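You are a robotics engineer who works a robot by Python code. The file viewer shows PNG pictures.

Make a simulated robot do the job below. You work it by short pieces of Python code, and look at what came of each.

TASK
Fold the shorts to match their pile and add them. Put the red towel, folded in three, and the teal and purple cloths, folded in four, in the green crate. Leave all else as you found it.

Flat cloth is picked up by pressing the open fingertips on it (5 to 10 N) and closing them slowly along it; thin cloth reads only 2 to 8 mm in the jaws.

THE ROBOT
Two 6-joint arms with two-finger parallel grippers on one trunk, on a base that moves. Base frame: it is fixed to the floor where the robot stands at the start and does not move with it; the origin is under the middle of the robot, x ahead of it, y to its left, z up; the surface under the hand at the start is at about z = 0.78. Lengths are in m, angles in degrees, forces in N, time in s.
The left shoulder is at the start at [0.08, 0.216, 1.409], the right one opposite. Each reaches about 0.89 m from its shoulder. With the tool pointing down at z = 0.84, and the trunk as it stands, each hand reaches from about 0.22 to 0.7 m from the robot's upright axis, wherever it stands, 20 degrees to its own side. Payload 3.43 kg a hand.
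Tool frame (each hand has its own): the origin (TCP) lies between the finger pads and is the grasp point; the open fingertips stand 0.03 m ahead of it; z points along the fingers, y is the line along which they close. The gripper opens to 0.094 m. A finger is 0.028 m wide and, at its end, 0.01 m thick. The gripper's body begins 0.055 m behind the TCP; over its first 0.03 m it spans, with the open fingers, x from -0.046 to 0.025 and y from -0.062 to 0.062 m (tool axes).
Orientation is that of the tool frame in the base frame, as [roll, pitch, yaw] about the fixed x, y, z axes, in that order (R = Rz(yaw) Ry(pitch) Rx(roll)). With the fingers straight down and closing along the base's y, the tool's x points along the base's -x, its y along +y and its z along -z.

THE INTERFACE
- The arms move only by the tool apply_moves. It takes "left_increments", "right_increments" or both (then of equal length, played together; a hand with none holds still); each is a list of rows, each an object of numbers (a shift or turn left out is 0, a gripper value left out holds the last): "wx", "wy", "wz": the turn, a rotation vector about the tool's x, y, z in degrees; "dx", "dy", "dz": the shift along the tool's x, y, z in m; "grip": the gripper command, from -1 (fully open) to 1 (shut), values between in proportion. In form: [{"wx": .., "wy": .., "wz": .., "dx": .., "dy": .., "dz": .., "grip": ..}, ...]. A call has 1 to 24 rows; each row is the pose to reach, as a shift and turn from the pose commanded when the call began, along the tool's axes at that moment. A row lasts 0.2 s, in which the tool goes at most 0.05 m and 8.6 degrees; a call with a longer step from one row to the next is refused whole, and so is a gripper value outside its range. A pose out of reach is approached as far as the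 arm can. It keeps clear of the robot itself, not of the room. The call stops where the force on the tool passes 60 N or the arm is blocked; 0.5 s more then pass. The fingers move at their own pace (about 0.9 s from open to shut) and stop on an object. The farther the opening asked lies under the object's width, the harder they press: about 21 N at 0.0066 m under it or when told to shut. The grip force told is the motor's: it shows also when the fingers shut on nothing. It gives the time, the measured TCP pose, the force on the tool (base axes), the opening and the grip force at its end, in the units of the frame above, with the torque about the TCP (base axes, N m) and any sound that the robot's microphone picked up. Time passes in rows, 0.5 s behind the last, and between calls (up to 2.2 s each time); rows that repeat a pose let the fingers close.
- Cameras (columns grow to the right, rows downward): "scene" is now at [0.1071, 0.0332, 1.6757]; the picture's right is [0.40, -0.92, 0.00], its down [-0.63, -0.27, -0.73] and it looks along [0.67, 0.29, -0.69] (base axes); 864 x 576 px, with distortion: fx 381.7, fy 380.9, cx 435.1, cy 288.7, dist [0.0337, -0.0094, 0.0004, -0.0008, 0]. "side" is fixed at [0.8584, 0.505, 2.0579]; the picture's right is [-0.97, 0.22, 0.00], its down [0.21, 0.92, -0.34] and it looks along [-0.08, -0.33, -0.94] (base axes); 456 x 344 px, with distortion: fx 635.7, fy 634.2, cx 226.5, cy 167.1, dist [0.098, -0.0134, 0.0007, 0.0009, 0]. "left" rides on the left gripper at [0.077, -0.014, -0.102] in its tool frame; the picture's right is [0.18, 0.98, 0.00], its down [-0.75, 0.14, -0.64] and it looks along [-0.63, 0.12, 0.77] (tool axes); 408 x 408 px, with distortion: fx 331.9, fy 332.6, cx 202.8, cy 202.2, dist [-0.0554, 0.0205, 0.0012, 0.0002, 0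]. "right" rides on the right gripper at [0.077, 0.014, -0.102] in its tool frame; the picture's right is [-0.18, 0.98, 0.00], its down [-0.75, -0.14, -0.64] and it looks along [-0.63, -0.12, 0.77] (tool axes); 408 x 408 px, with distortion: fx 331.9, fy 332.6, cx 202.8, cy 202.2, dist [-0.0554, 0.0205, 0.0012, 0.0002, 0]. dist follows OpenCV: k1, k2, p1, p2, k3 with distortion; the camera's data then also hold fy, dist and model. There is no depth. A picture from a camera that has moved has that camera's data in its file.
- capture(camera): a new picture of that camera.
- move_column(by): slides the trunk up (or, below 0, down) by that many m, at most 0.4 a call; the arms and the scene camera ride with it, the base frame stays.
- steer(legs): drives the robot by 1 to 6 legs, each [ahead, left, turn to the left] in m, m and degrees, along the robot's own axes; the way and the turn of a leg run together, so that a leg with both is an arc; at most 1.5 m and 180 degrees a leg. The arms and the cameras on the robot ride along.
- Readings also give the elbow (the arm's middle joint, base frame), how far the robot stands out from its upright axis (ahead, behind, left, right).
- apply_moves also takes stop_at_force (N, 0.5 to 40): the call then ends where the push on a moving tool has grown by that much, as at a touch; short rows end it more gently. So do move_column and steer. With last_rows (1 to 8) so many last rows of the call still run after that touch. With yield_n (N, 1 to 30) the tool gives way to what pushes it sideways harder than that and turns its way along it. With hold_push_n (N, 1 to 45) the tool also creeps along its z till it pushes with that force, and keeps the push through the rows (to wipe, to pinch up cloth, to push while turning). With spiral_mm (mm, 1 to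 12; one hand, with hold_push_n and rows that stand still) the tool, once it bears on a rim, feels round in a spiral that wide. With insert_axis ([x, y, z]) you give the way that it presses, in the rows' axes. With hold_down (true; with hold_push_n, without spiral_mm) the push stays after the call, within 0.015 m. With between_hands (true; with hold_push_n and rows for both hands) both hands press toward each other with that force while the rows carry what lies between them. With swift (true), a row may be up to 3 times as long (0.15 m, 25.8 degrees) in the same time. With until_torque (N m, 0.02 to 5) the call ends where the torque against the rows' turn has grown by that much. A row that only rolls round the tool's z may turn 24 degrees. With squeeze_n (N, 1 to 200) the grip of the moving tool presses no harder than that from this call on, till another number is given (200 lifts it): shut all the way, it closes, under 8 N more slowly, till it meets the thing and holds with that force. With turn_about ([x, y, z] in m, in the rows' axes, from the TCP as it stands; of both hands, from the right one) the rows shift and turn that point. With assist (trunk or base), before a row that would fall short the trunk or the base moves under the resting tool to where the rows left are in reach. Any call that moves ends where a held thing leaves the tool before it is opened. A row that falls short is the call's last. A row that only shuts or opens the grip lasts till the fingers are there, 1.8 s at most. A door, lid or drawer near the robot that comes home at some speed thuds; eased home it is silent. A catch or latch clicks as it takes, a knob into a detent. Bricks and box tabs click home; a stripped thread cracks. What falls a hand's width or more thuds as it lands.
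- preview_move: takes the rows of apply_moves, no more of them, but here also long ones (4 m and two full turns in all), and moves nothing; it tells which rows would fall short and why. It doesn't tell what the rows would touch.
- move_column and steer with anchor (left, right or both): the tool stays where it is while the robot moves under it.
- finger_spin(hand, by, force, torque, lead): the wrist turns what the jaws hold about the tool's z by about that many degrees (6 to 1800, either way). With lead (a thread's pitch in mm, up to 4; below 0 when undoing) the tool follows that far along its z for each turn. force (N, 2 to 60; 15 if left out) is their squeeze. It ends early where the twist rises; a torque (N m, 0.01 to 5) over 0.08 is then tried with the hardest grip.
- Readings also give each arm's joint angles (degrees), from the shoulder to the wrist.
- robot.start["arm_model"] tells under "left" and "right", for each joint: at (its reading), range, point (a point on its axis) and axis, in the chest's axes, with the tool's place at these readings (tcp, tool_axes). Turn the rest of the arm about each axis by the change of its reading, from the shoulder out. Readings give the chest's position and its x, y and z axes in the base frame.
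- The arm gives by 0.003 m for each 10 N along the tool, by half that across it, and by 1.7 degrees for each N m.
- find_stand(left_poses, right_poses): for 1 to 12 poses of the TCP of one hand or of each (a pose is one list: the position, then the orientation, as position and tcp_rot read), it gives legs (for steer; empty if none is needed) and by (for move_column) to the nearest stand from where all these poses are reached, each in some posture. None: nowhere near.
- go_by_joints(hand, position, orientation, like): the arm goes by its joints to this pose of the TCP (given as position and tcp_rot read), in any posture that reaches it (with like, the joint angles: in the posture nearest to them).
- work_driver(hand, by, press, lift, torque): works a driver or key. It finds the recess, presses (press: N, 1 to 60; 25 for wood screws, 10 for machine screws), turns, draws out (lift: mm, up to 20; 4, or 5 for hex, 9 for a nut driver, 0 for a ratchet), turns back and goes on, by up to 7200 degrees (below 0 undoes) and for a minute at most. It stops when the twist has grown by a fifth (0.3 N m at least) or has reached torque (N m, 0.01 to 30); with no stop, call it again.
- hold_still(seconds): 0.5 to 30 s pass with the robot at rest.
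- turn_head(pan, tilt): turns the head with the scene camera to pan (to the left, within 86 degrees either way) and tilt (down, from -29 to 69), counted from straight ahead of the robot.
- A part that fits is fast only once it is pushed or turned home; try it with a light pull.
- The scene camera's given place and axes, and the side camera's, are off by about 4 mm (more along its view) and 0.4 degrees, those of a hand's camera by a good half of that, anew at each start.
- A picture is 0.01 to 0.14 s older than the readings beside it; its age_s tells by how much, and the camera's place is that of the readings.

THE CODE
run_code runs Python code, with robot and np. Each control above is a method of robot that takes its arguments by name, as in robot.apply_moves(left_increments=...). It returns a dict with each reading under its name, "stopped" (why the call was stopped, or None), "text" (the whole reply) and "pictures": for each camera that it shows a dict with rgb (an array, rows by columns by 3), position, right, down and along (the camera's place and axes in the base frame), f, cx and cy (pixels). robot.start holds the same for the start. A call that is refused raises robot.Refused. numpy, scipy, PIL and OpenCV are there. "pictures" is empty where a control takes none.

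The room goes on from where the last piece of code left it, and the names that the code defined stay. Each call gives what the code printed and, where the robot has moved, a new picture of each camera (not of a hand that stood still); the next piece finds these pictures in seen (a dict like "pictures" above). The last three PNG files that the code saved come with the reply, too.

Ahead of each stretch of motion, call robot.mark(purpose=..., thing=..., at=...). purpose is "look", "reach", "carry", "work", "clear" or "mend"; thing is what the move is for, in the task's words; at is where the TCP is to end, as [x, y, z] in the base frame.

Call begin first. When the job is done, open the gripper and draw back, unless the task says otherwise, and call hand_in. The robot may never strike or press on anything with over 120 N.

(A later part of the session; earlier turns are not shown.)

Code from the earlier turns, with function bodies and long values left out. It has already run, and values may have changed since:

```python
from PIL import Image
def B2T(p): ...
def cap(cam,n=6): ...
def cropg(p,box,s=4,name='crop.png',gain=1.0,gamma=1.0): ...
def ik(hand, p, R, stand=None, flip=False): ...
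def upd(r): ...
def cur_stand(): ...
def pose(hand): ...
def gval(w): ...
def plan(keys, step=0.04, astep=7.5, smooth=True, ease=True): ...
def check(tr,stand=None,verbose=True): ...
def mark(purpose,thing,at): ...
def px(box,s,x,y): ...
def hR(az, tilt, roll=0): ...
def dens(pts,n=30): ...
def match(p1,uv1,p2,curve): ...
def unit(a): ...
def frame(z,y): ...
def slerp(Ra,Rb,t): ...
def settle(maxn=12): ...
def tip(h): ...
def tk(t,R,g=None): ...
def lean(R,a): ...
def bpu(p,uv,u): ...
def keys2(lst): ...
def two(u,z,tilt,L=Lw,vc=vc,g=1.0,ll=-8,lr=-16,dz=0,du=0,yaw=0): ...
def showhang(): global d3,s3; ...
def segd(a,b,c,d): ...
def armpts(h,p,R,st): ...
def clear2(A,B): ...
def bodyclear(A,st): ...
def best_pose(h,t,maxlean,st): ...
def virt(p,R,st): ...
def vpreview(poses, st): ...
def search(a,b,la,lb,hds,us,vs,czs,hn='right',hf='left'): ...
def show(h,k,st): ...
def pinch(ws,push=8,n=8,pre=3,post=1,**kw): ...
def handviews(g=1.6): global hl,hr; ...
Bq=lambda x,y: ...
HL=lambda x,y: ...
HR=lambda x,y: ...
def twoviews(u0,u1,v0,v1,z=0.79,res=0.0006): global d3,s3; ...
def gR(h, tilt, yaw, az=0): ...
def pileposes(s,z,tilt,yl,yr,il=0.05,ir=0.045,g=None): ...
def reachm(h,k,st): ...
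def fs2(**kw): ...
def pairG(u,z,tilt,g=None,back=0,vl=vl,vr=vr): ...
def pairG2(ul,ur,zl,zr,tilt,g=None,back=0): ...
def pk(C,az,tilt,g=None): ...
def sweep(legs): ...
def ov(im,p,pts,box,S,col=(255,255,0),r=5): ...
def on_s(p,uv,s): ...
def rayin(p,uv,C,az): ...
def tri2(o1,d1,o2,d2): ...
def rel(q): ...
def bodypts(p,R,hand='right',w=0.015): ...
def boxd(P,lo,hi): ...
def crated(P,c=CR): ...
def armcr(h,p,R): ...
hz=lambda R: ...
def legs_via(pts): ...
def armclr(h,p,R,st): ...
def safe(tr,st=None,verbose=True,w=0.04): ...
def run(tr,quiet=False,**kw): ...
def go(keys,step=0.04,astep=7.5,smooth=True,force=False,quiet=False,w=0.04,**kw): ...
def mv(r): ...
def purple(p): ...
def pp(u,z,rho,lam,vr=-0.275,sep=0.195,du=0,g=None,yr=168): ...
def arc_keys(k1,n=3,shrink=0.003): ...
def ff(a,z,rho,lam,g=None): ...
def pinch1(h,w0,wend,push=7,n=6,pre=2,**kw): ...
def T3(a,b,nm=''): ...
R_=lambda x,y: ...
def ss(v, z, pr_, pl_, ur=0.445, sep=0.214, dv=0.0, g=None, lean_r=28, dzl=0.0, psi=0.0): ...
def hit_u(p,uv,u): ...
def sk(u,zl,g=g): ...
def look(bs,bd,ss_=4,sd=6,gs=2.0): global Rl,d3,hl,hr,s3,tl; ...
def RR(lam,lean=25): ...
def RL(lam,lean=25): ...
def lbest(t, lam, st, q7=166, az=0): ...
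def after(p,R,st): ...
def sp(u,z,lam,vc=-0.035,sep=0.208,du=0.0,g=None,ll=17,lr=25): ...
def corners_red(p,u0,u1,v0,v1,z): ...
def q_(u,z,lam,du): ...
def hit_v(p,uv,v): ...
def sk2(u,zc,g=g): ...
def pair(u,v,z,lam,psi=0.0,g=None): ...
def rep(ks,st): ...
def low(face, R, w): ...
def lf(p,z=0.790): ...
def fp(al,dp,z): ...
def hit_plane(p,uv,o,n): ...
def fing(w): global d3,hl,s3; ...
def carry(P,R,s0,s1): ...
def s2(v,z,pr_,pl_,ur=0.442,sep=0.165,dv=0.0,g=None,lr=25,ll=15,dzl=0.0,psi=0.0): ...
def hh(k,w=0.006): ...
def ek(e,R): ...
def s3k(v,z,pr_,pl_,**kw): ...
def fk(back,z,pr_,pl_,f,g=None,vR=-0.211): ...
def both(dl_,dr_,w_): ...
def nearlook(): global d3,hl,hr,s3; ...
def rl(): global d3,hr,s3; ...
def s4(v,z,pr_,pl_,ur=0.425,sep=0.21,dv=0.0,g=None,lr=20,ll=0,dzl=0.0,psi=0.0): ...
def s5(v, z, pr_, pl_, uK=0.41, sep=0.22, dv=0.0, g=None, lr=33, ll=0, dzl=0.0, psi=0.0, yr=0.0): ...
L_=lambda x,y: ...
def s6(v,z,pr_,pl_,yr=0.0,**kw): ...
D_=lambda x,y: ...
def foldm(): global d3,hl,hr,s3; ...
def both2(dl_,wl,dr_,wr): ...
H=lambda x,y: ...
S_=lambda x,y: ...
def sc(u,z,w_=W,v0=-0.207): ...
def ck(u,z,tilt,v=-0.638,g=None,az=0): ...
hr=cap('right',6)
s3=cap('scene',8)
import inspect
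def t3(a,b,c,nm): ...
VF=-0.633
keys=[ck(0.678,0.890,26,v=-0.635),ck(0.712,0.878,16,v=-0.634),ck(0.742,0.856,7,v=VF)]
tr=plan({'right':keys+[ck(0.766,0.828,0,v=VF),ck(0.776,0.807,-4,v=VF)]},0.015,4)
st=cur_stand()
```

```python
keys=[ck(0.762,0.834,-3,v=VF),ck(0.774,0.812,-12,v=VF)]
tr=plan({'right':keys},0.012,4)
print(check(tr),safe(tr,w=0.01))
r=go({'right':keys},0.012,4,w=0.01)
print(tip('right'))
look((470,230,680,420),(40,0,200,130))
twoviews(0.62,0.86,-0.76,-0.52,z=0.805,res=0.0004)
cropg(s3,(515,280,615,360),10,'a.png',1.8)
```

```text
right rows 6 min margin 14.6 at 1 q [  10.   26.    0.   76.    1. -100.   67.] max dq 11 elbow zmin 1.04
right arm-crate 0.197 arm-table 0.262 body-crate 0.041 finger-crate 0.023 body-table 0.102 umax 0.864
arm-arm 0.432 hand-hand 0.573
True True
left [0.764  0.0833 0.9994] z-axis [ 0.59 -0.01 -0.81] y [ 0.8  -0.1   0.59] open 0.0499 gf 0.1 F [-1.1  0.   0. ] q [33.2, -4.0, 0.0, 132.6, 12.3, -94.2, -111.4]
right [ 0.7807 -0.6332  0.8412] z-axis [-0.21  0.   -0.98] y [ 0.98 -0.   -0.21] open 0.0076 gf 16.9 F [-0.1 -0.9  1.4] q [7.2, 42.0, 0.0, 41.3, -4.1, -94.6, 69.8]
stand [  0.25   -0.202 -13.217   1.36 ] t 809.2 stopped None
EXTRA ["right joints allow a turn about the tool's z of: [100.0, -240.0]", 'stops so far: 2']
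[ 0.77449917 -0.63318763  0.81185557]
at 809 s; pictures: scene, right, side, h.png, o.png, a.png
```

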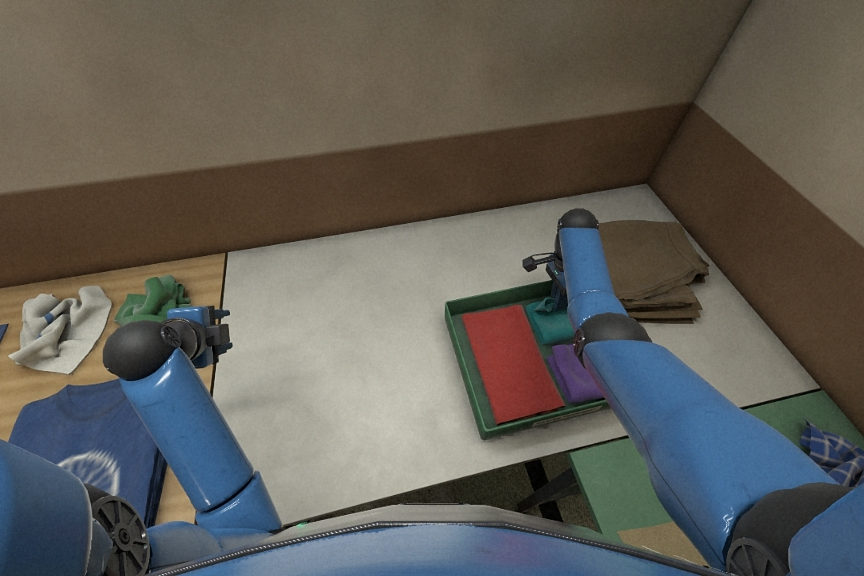

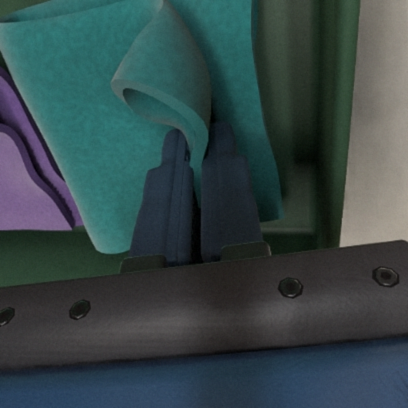

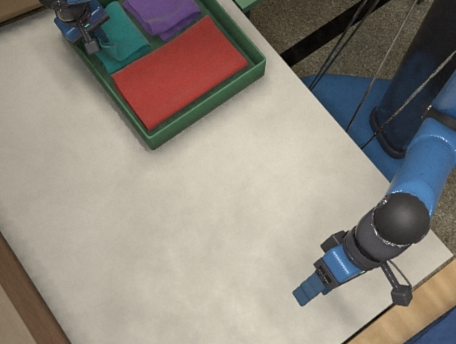

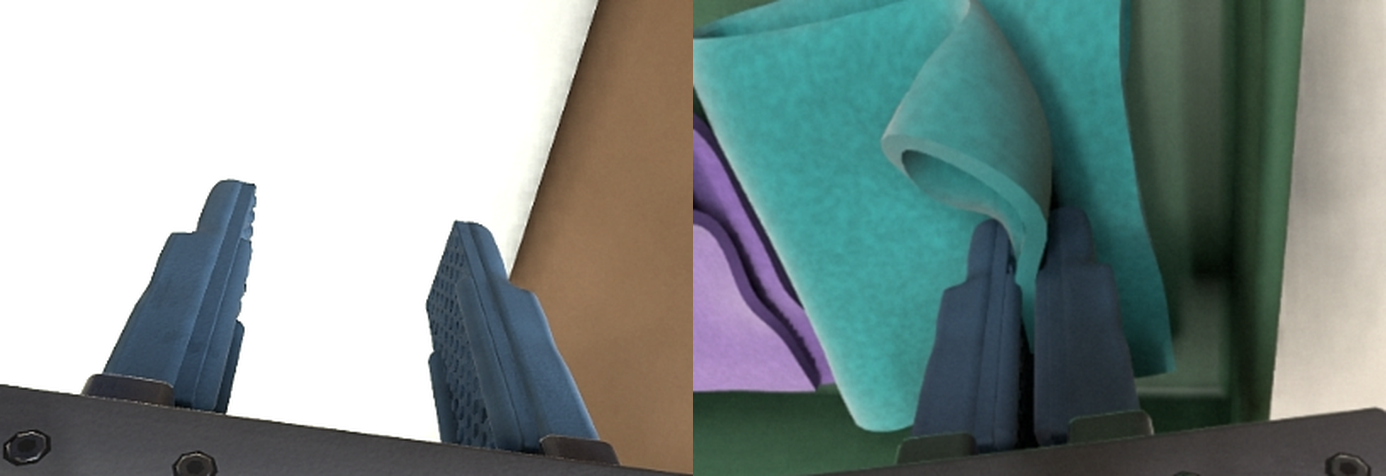

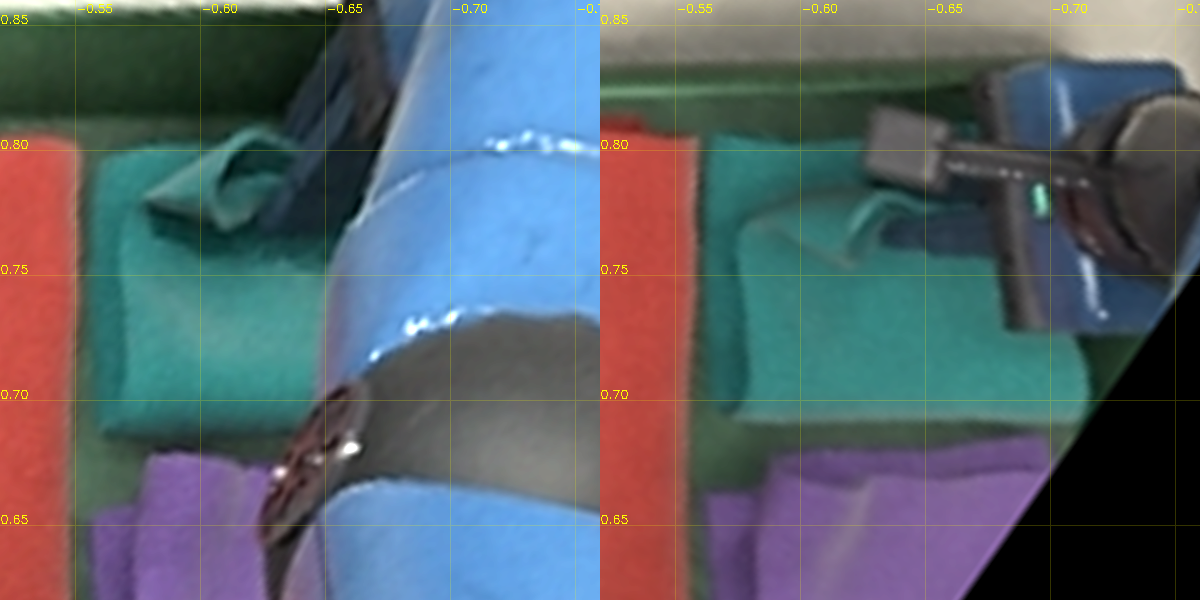

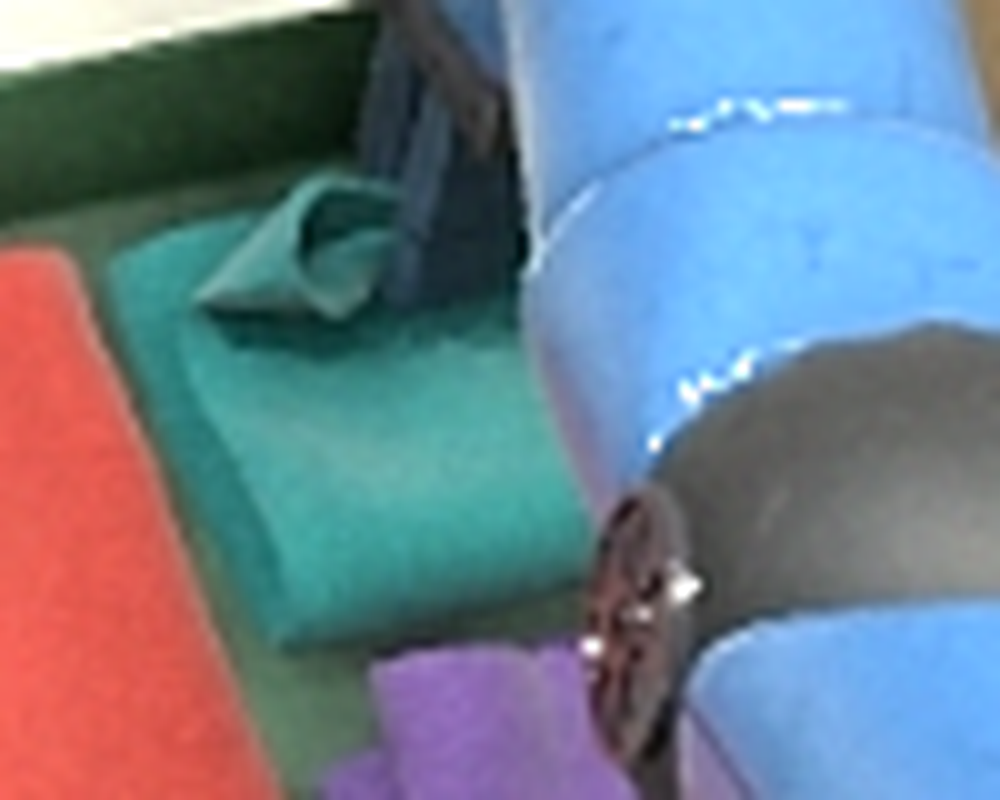

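```python
VF2=-0.626
keys=[ck(0.774,0.813,-12,v=VF2)]
r=go({'right':keys},0.006,4,w=0.01,quiet=True)
mark('clear','teal cloth: let go',(0.787,VF2,0.842))
g=gval(0.024)
tr={'right':[(*ck(0.774,0.813,-12,v=VF2)[:2],g),(*ck(0.777,0.813,-12,v=VF2)[:2],g),(*ck(0.781,0.813,-12,v=VF2)[:2],g)]}
print(check(tr),safe(tr,w=0.024))
r=run(tr)
print(tip('right'))
look((470,230,680,420),(40,0,200,130))
twoviews(0.62,0.86,-0.76,-0.52,z=0.805,res=0.0004)
cropg(s3,(515,280,615,360),10,'a.png',1.8)
```

```text
right rows 3 min margin 19.4 at 0 q [  7.  41.   0.  43.  -4. -96.  70.] max dq 2 elbow zmin 1.11
right arm-crate 0.198 arm-table 0.263 body-crate 0.042 finger-crate 0.009 body-table 0.103 umax 0.871
arm-arm 0.432 hand-hand 0.573
True True
left [0.7642 0.0833 0.9994] z-axis [ 0.59 -0.01 -0.81] y [ 0.8  -0.1   0.59] open 0.0499 gf 0.0 F [-1.1 -0.1  0.1] q [33.2, -4.0, 0.0, 132.6, 12.3, -94.2, -111.4]
right [ 0.7871 -0.6267  0.8422] z-axis [-0.21  0.   -0.98] y [ 0.98 -0.   -0.21] open 0.0236 gf 0.0 F [ 0.7 -1.5 -1.3] q [6.4, 43.5, 0.0, 38.6, -4.0, -93.8, 70.7]
stand [  0.251  -0.202 -13.211   1.36 ] t 811.0 stopped None
EXTRA ["right joints allow a turn about the tool's z of: [100.0, -240.0]", 'stops so far: 2']
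[ 0.78064211 -0.62658982  0.81289988]
at 811 s; pictures: scene, right, side, h.png, o.png, a.png
```

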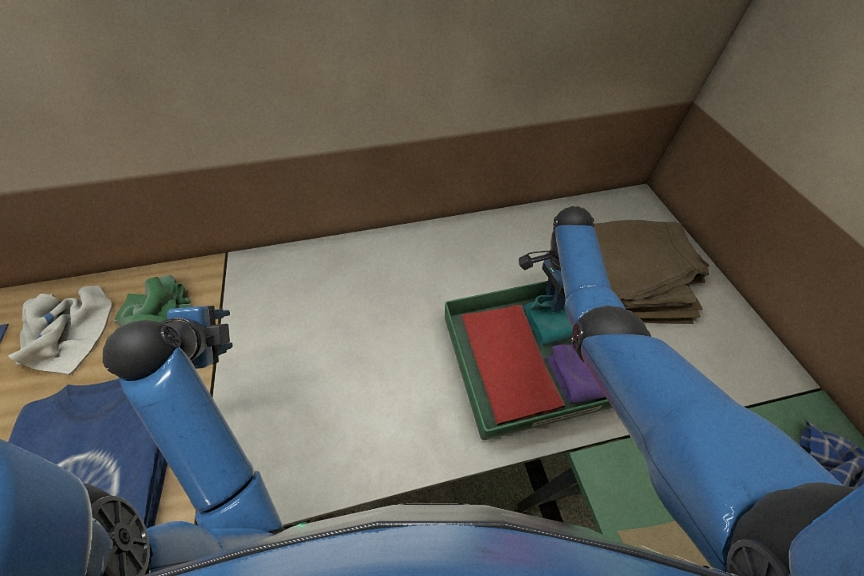

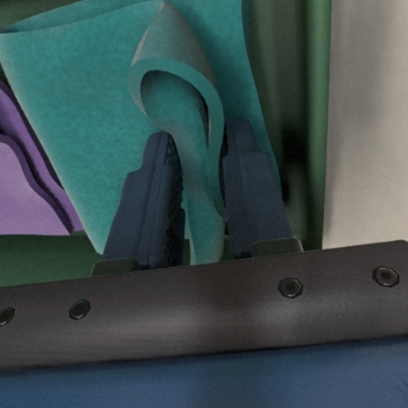

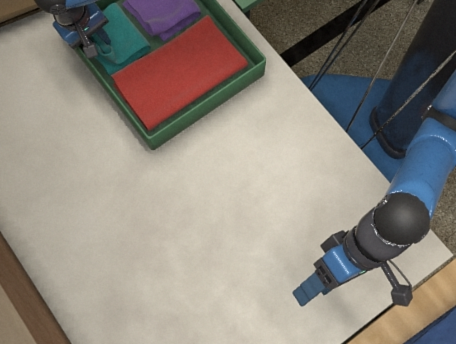

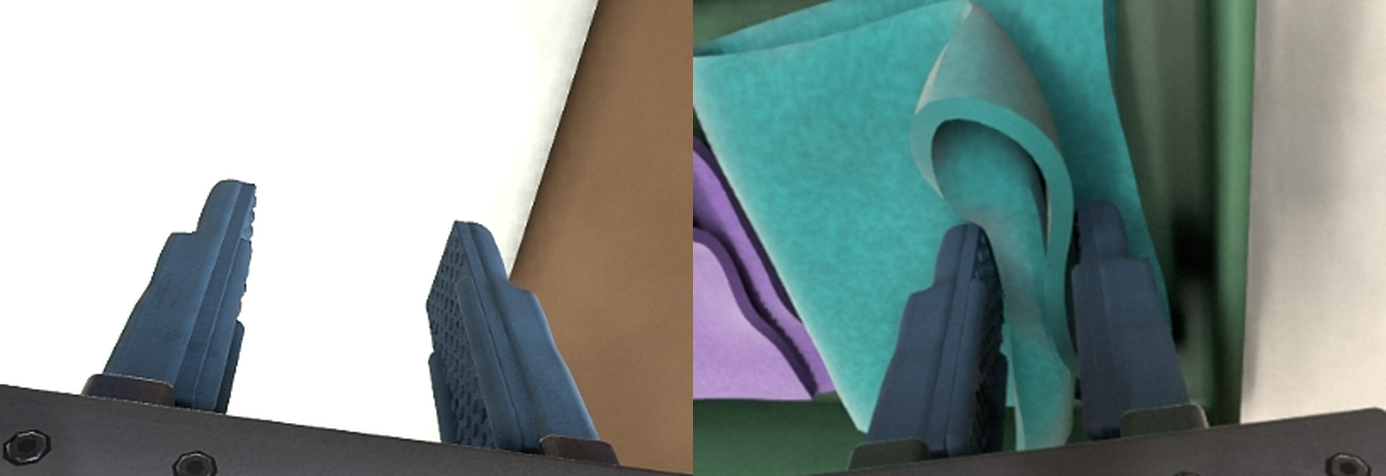

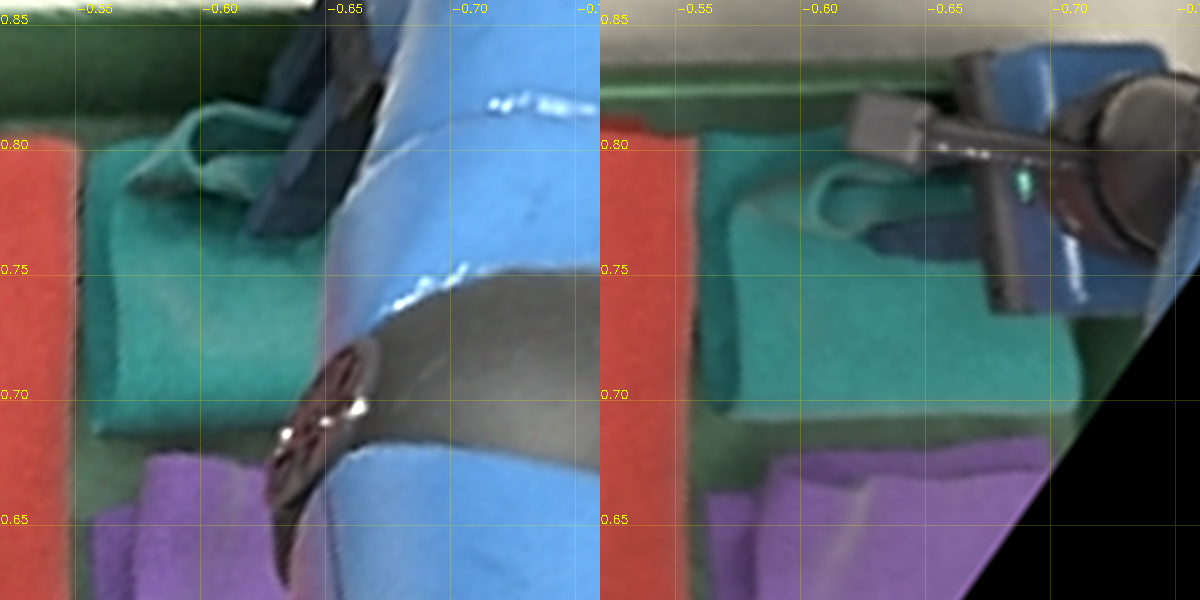

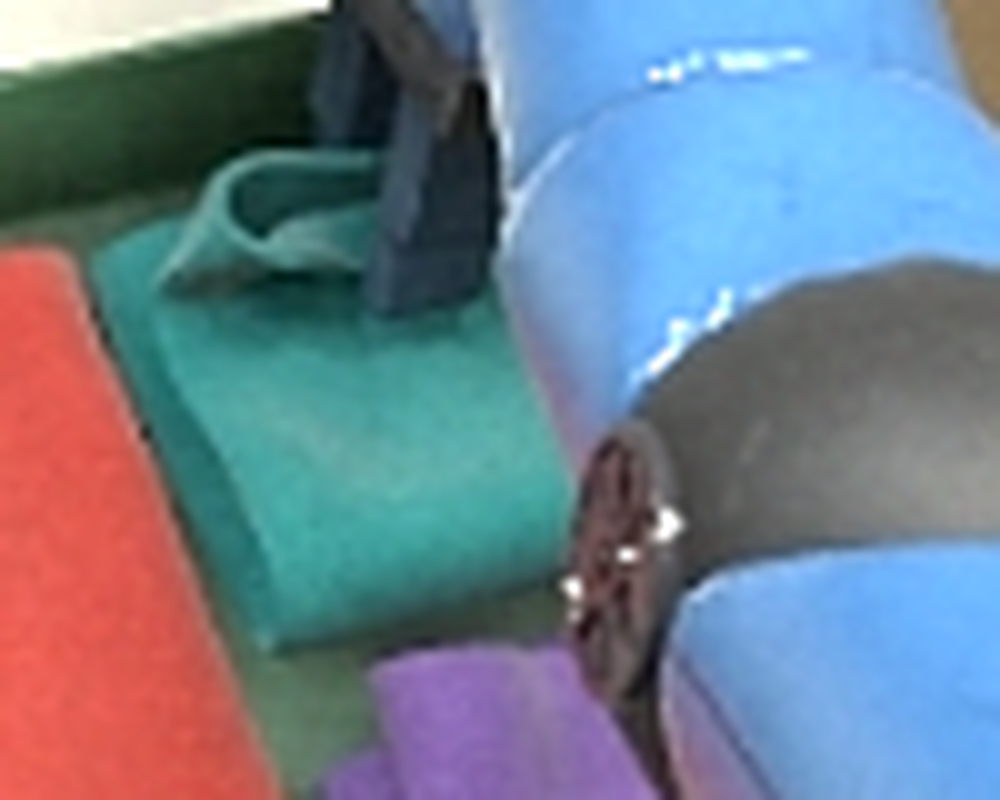

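```python
mark('clear','teal cloth: lift the hand off it',(0.785,VF2,0.905))
keys=[ck(0.785,0.83,-12,v=VF2),ck(0.789,0.852,-10,v=VF2),ck(0.785,0.875,-5,v=VF2)]
tr=plan({'right':keys},0.015,4)
print(check(tr),safe(tr,w=0.024))
r=go({'right':keys},0.015,4,w=0.024,quiet=True)
print(tip('right'))
look((470,230,680,420),(40,0,200,130))
twoviews(0.62,0.86,-0.76,-0.52,z=0.805,res=0.0004)
cropg(s3,(515,280,615,360),10,'a.png',1.8)
```

```text
right rows 5 min margin 10.0 at 4 q [   7.   36.    0.   64.   -2. -105.   69.] max dq 9 elbow zmin 1.09
right arm-crate 0.206 arm-table 0.271 body-crate 0.052 finger-crate 0.007 body-table 0.111 umax 0.875
arm-arm 0.432 hand-hand 0.563
True True
[ 0.78489471 -0.62553584  0.87490562]
at 813 s; pictures: scene, right, side, h.png, o.png, a.png
```

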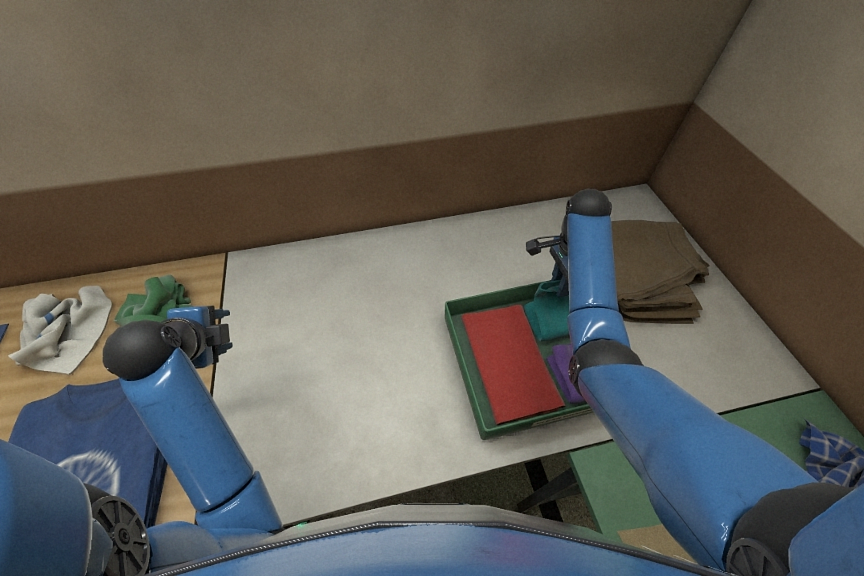

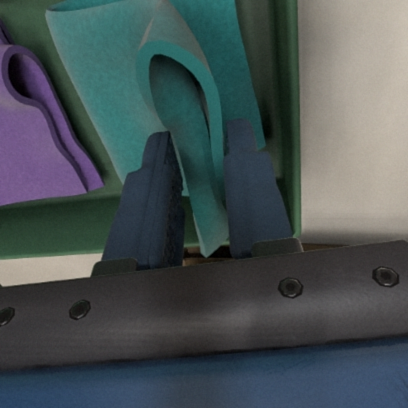

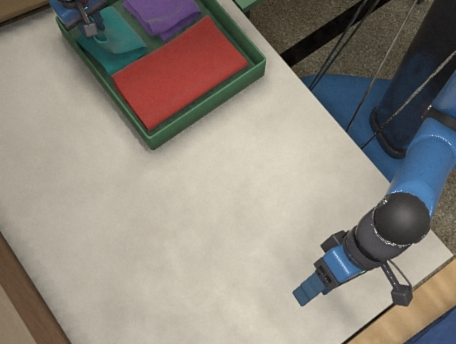

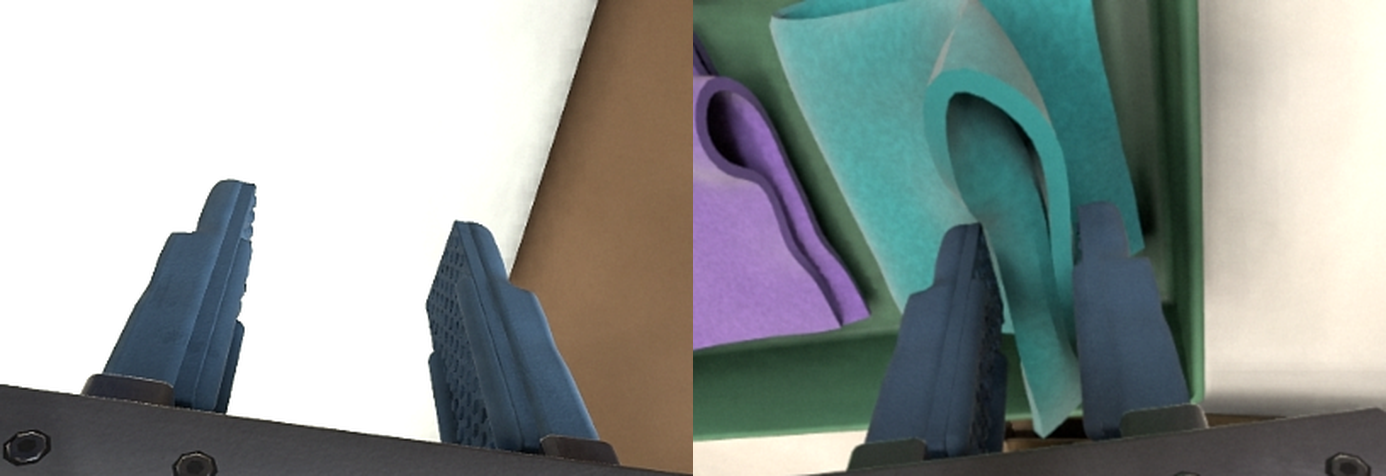

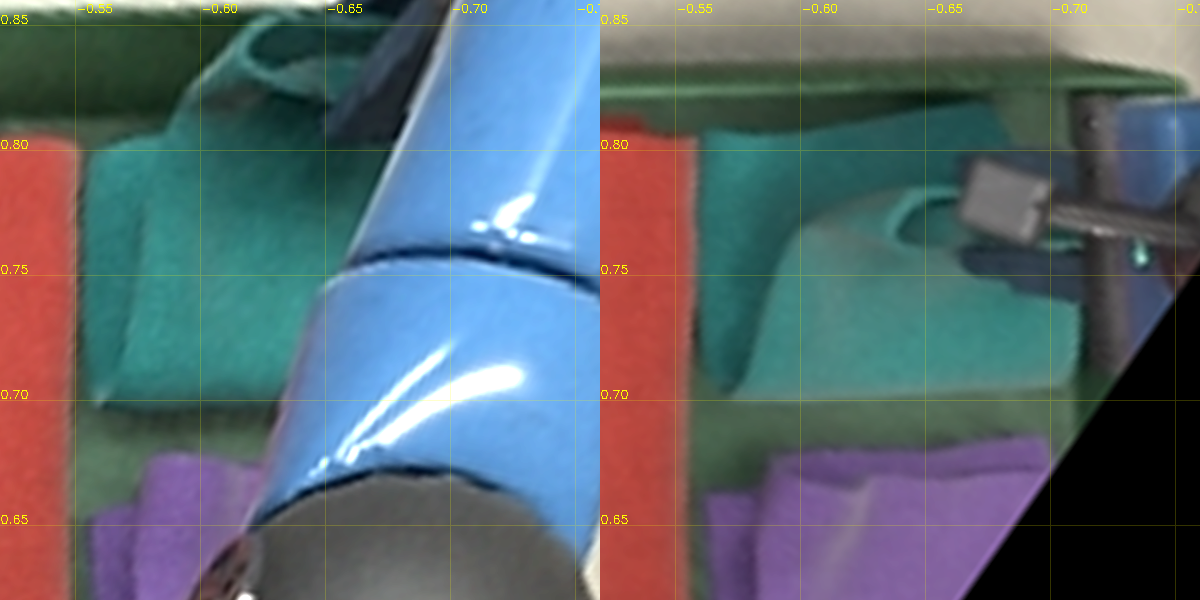

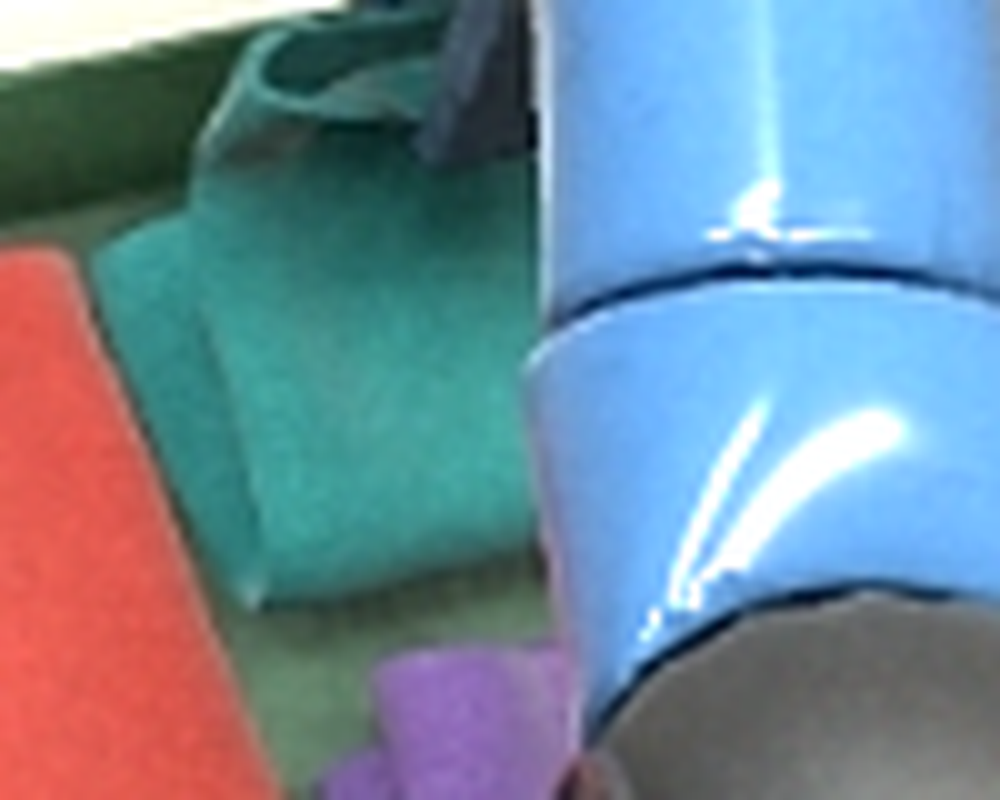

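```python
mark('mend','teal cloth: its end rose with the fingers; roll the fold back',(0.66,-0.628,0.92))
p,R=pose('right')
r=run({'right':[(p,R,1.0)]},quiet=True)
keys=[ck(0.745,0.893,6,v=-0.627),ck(0.70,0.899,18,v=-0.628),ck(0.664,0.892,26,v=-0.628)]
tr=plan({'right':keys},0.02,5)
print(check(tr),safe(tr,w=0.01))
r=go({'right':keys},0.02,5,w=0.01)
print(tip('right'))
look((470,230,680,420),(40,0,200,130))
twoviews(0.62,0.86,-0.76,-0.52,z=0.797,res=0.0004)
cropg(s3,(515,280,615,360),10,'a.png',1.8)
```

```text
right rows 8 min margin 8.1 at 1 q [   9.   27.    0.   82.    1. -107.   68.] max dq 10 elbow zmin 1.00
right arm-crate 0.208 arm-table 0.249 body-crate 0.108 finger-crate 0.047 body-table 0.161 umax 0.844
arm-arm 0.432 hand-hand 0.562
True True
left [0.7644 0.0833 0.9993] z-axis [ 0.59 -0.01 -0.81] y [ 0.8  -0.1   0.59] open 0.0499 gf 0.2 F [-1.2  0.5 -1. ] q [33.2, -4.0, 0.0, 132.6, 12.3, -94.2, -111.4]
right [ 0.6515 -0.6285  0.9197] z-axis [ 0.43  0.   -0.9 ] y [0.9  0.   0.43] open 0.0076 gf 12.3 F [ 1.2 -1.9  0.3] q [21.7, 1.1, 0.0, 114.9, 14.5, -94.4, 58.8]
stand [  0.251  -0.202 -13.211   1.36 ] t 816.9 stopped None
EXTRA ["right joints allow a turn about the tool's z of: [110.0, -230.0]", 'stops so far: 2']
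[ 0.66447522 -0.62851614  0.89266769]
at 817 s; pictures: scene, right, side, h.png, o.png, a.png
```

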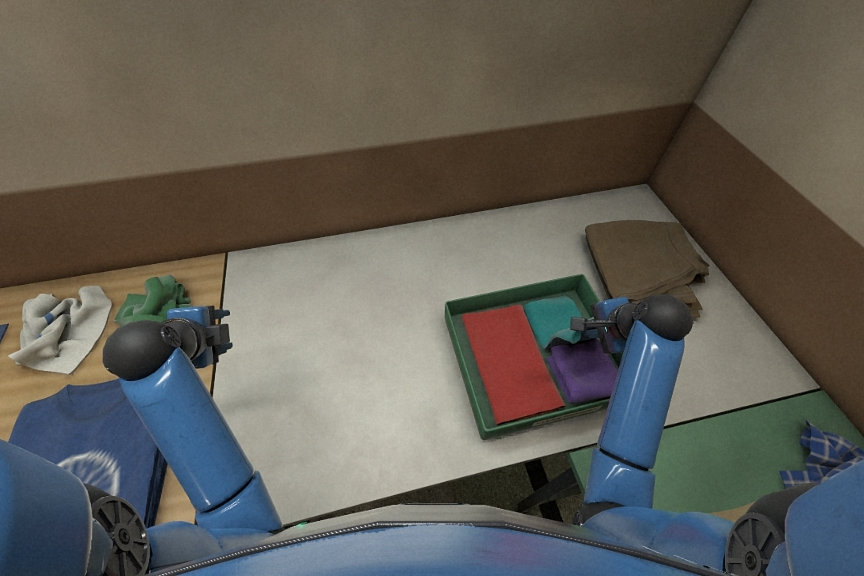

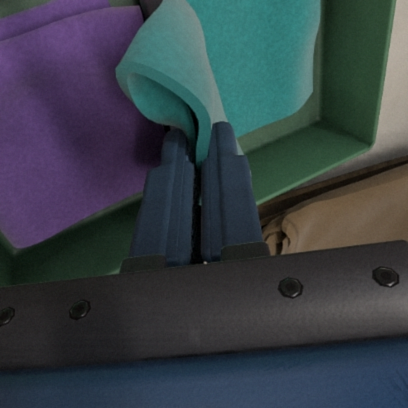

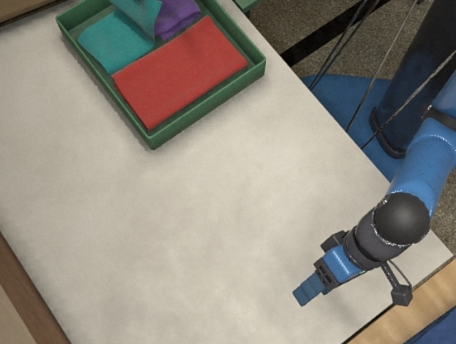

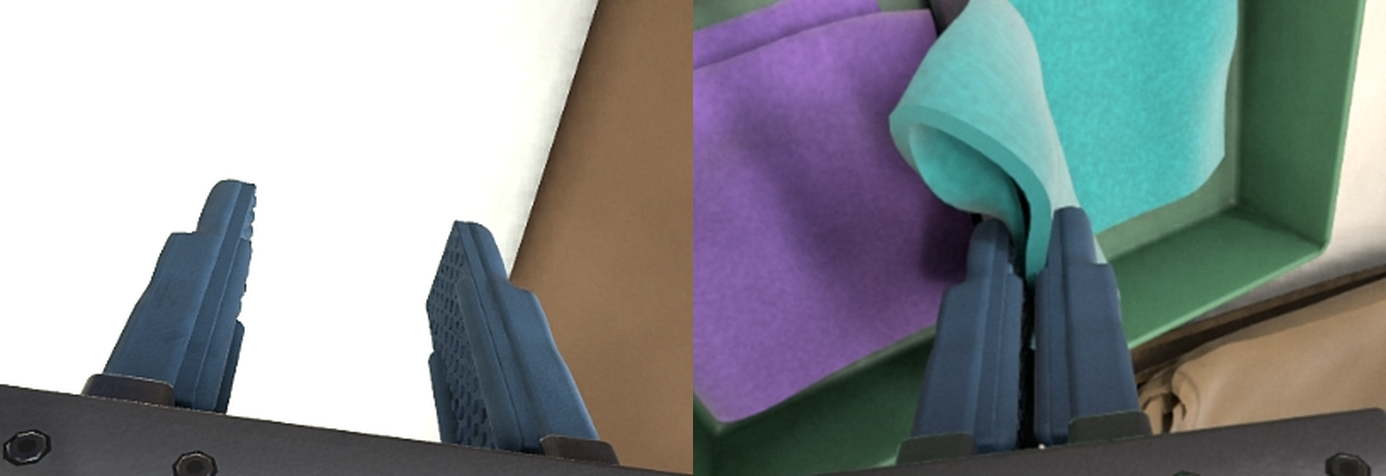

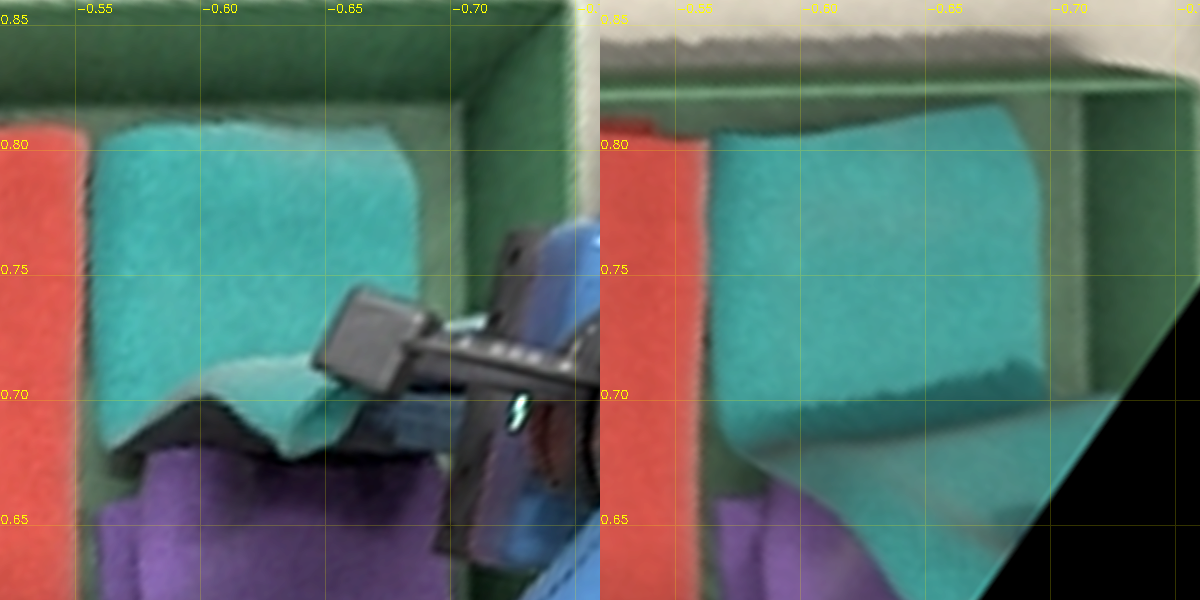

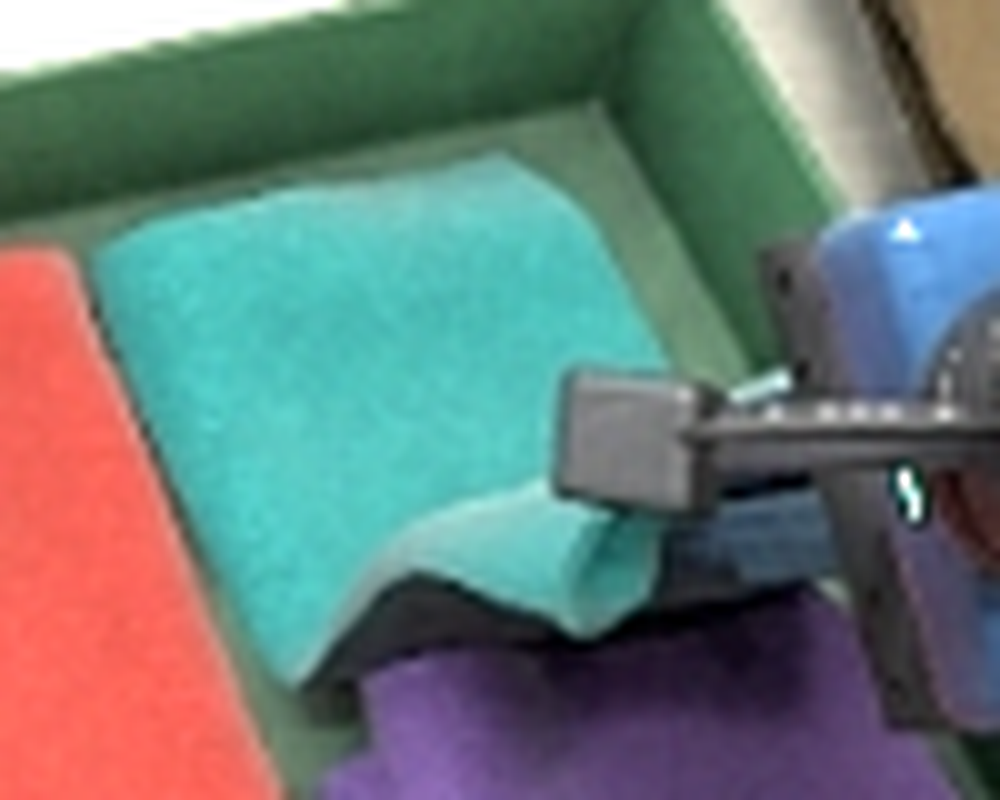

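```python
VF2=-0.619
mark('work','teal cloth: second fold',(0.782,VF2,0.842))
keys=[ck(0.705,0.879,16,v=-0.624),ck(0.742,0.855,6,v=-0.620),ck(0.763,0.834,-3,v=VF2),ck(0.776,0.814,-11,v=VF2)]
tr=plan({'right':keys},0.015,4)
print(check(tr),safe(tr,w=0.01))
r=go({'right':keys},0.015,4,w=0.01)
print(tip('right'))
look((470,230,680,420),(40,0,200,130))
twoviews(0.62,0.86,-0.76,-0.52,z=0.805,res=0.0004)
cropg(s3,(515,280,615,360),10,'a.png',1.8)
```

```text
right rows 11 min margin 13.9 at 6 q [   9.   23.    0.   82.    1. -101.   68.] max dq 11 elbow zmin 1.00
right arm-crate 0.200 arm-table 0.248 body-crate 0.044 finger-crate 0.022 body-table 0.106 umax 0.864
arm-arm 0.432 hand-hand 0.559
True True
left [0.7641 0.0834 0.9995] z-axis [ 0.59 -0.01 -0.81] y [ 0.8  -0.1   0.59] open 0.0499 gf 0.1 F [-1.1 -0.3 -0.1] q [33.2, -4.0, 0.0, 132.6, 12.3, -94.2, -111.4]
right [ 0.7813 -0.6185  0.8432] z-axis [-0.19 -0.   -0.98] y [ 0.98  0.   -0.19] open 0.0076 gf 12.0 F [ 0.4 -1.3 -0.7] q [5.9, 39.3, 0.0, 46.8, -3.5, -96.3, 70.7]
stand [  0.25   -0.202 -13.211   1.36 ] t 820.2 stopped None
EXTRA ["right joints allow a turn about the tool's z of: [100.0, -240.0]", 'stops so far: 2']
[ 0.77569479 -0.6184736   0.81373138]
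at 820 s; pictures: scene, right, side, h.png, o.png, a.png
```

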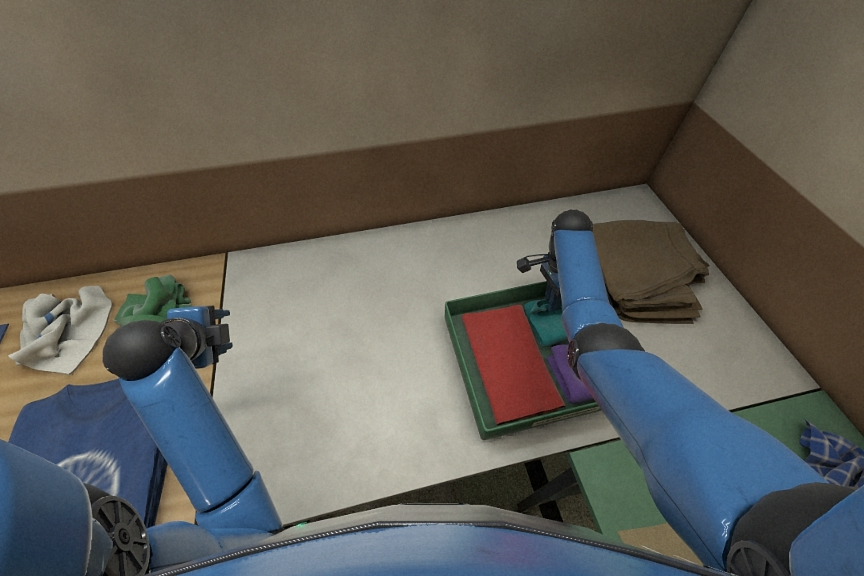

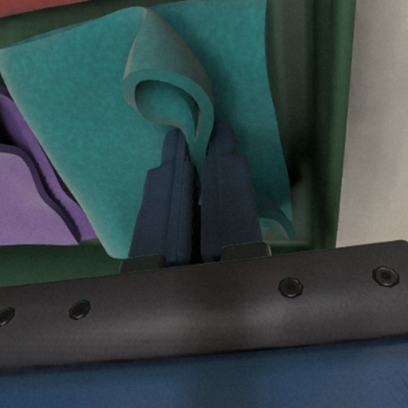

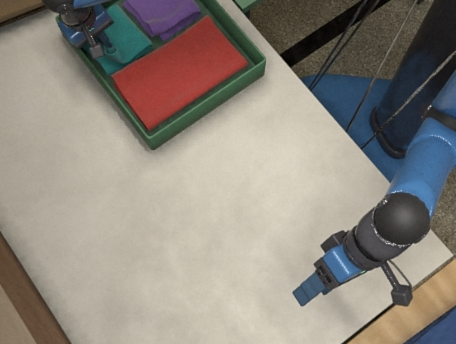

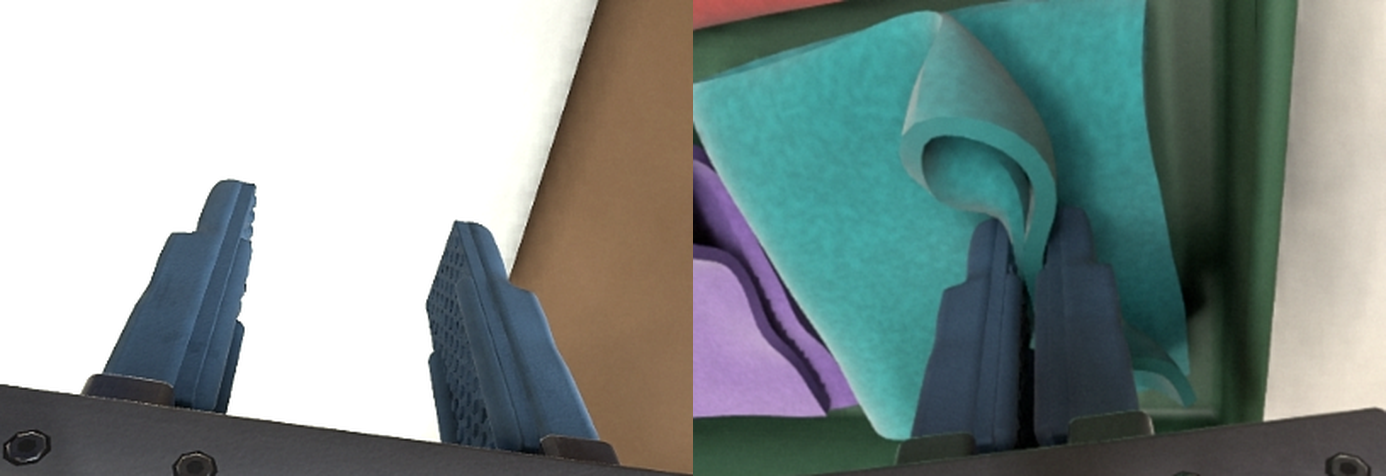

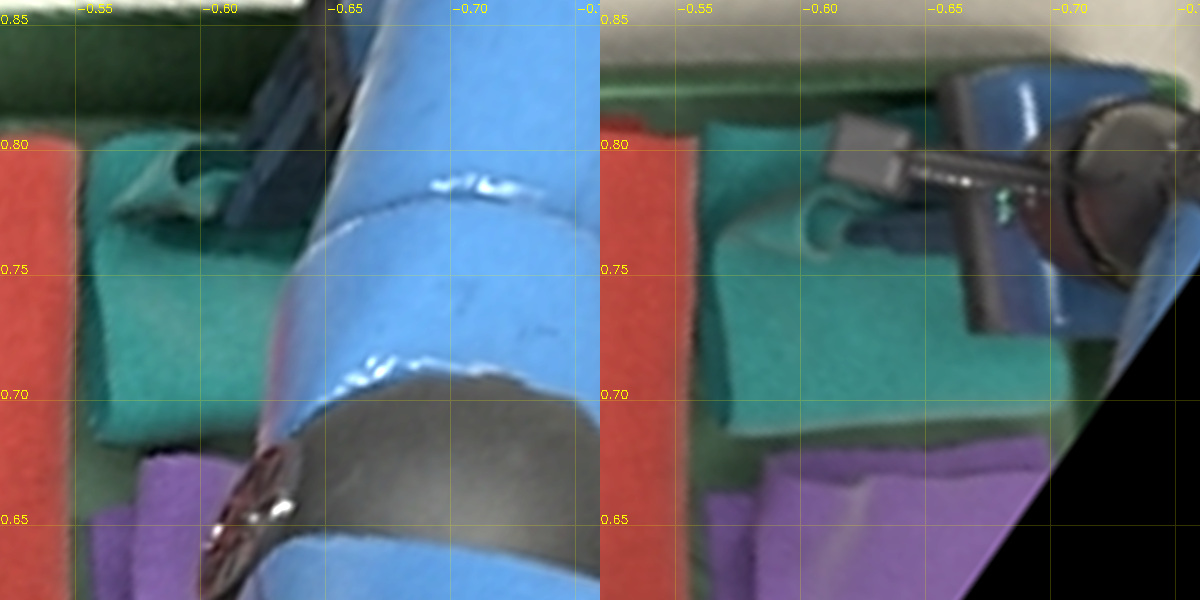

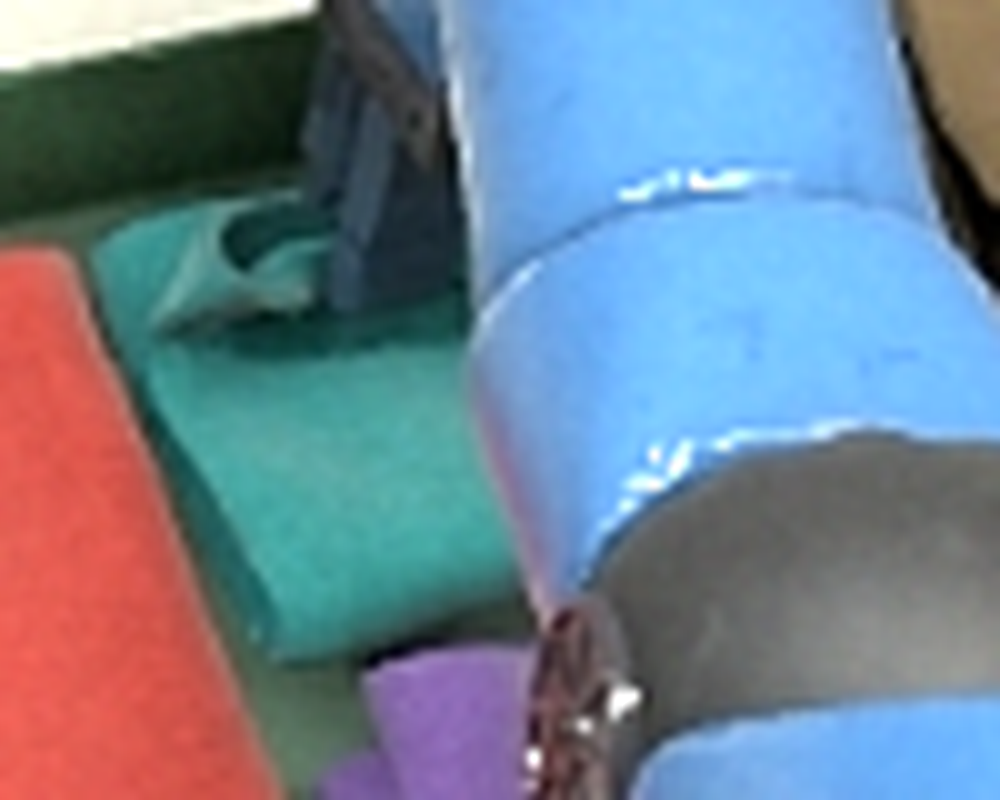

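```python
mark('clear','teal cloth: let go',(0.778,VF2,0.865))
g=gval(0.044)
p,R=pose('right')
k0=ck(0.775,0.814,-11,v=VF2)
tr={'right':[(k0[0],k0[1],g)]}
tr2=plan({'right':[ck(0.776,0.836,-9,v=VF2)]},0.012,4)
print(check(tr),safe(tr,w=0.044),check(tr2),safe(tr2,w=0.044))
r=run({'right':[(p,R,g)]},quiet=True)
print(r['right_opening'],B2T(r['right_contact_force']).round(1))
h0=cap('right',2)
r=go({'right':[ck(0.776,0.836,-9,v=VF2)]},0.012,4,w=0.044)
print(tip('right'))
look((470,230,680,420),(40,0,200,130))
Image.fromarray(np.hstack([np.array(cropg(h0,(0,0,408,280),1.7,None,1.5)),np.array(cropg(hr,(0,0,408,280),1.7,None,1.5))])).save('h.png')
twoviews(0.62,0.86,-0.76,-0.52,z=0.805,res=0.0004)
cropg(s3,(515,280,615,360),10,'a.png',1.8)
```

```text
right rows 1 min margin 18.6 at 0 q [  6.  39.   0.  47.  -4. -96.  71.] max dq 0 elbow zmin 1.10
right arm-crate 0.200 arm-table 0.265 body-crate 0.044 finger-crate 0.006 body-table 0.106 umax 0.863
arm-arm 0.432 hand-hand 0.566
right rows 2 min margin 14.4 at 1 q [   6.   37.    0.   55.   -3. -101.   70.] max dq 4 elbow zmin 1.09
right arm-crate 0.212 arm-table 0.276 body-crate 0.056 finger-crate 0.006 body-table 0.118 umax 0.861
arm-arm 0.432 hand-hand 0.562
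True True True True
0.0436 [ 0.2 -1.2 -1.2]
left [0.7638 0.0833 0.9996] z-axis [ 0.59 -0.01 -0.81] y [ 0.8  -0.1   0.59] open 0.0499 gf 0.1 F [-1.1 -0.3 -0.2] q [33.2, -4.0, 0.0, 132.6, 12.3, -94.2, -111.4]
right [ 0.7802 -0.619   0.8657] z-axis [-0.16  0.   -0.99] y [ 0.99  0.   -0.16] open 0.0436 gf 0.0 F [ 2.1 -1.3 -0.1] q [6.3, 37.0, 0.0, 55.2, -2.9, -100.8, 70.1]
stand [  0.25   -0.202 -13.216   1.36 ] t 822.1 stopped None
EXTRA ["right joints allow a turn about the tool's z of: [100.0, -240.0]", 'stops so far: 2']
[ 0.77548415 -0.61889625  0.83607777]
at 822 s; pictures: scene, right, side, h.png, o.png, a.png
```

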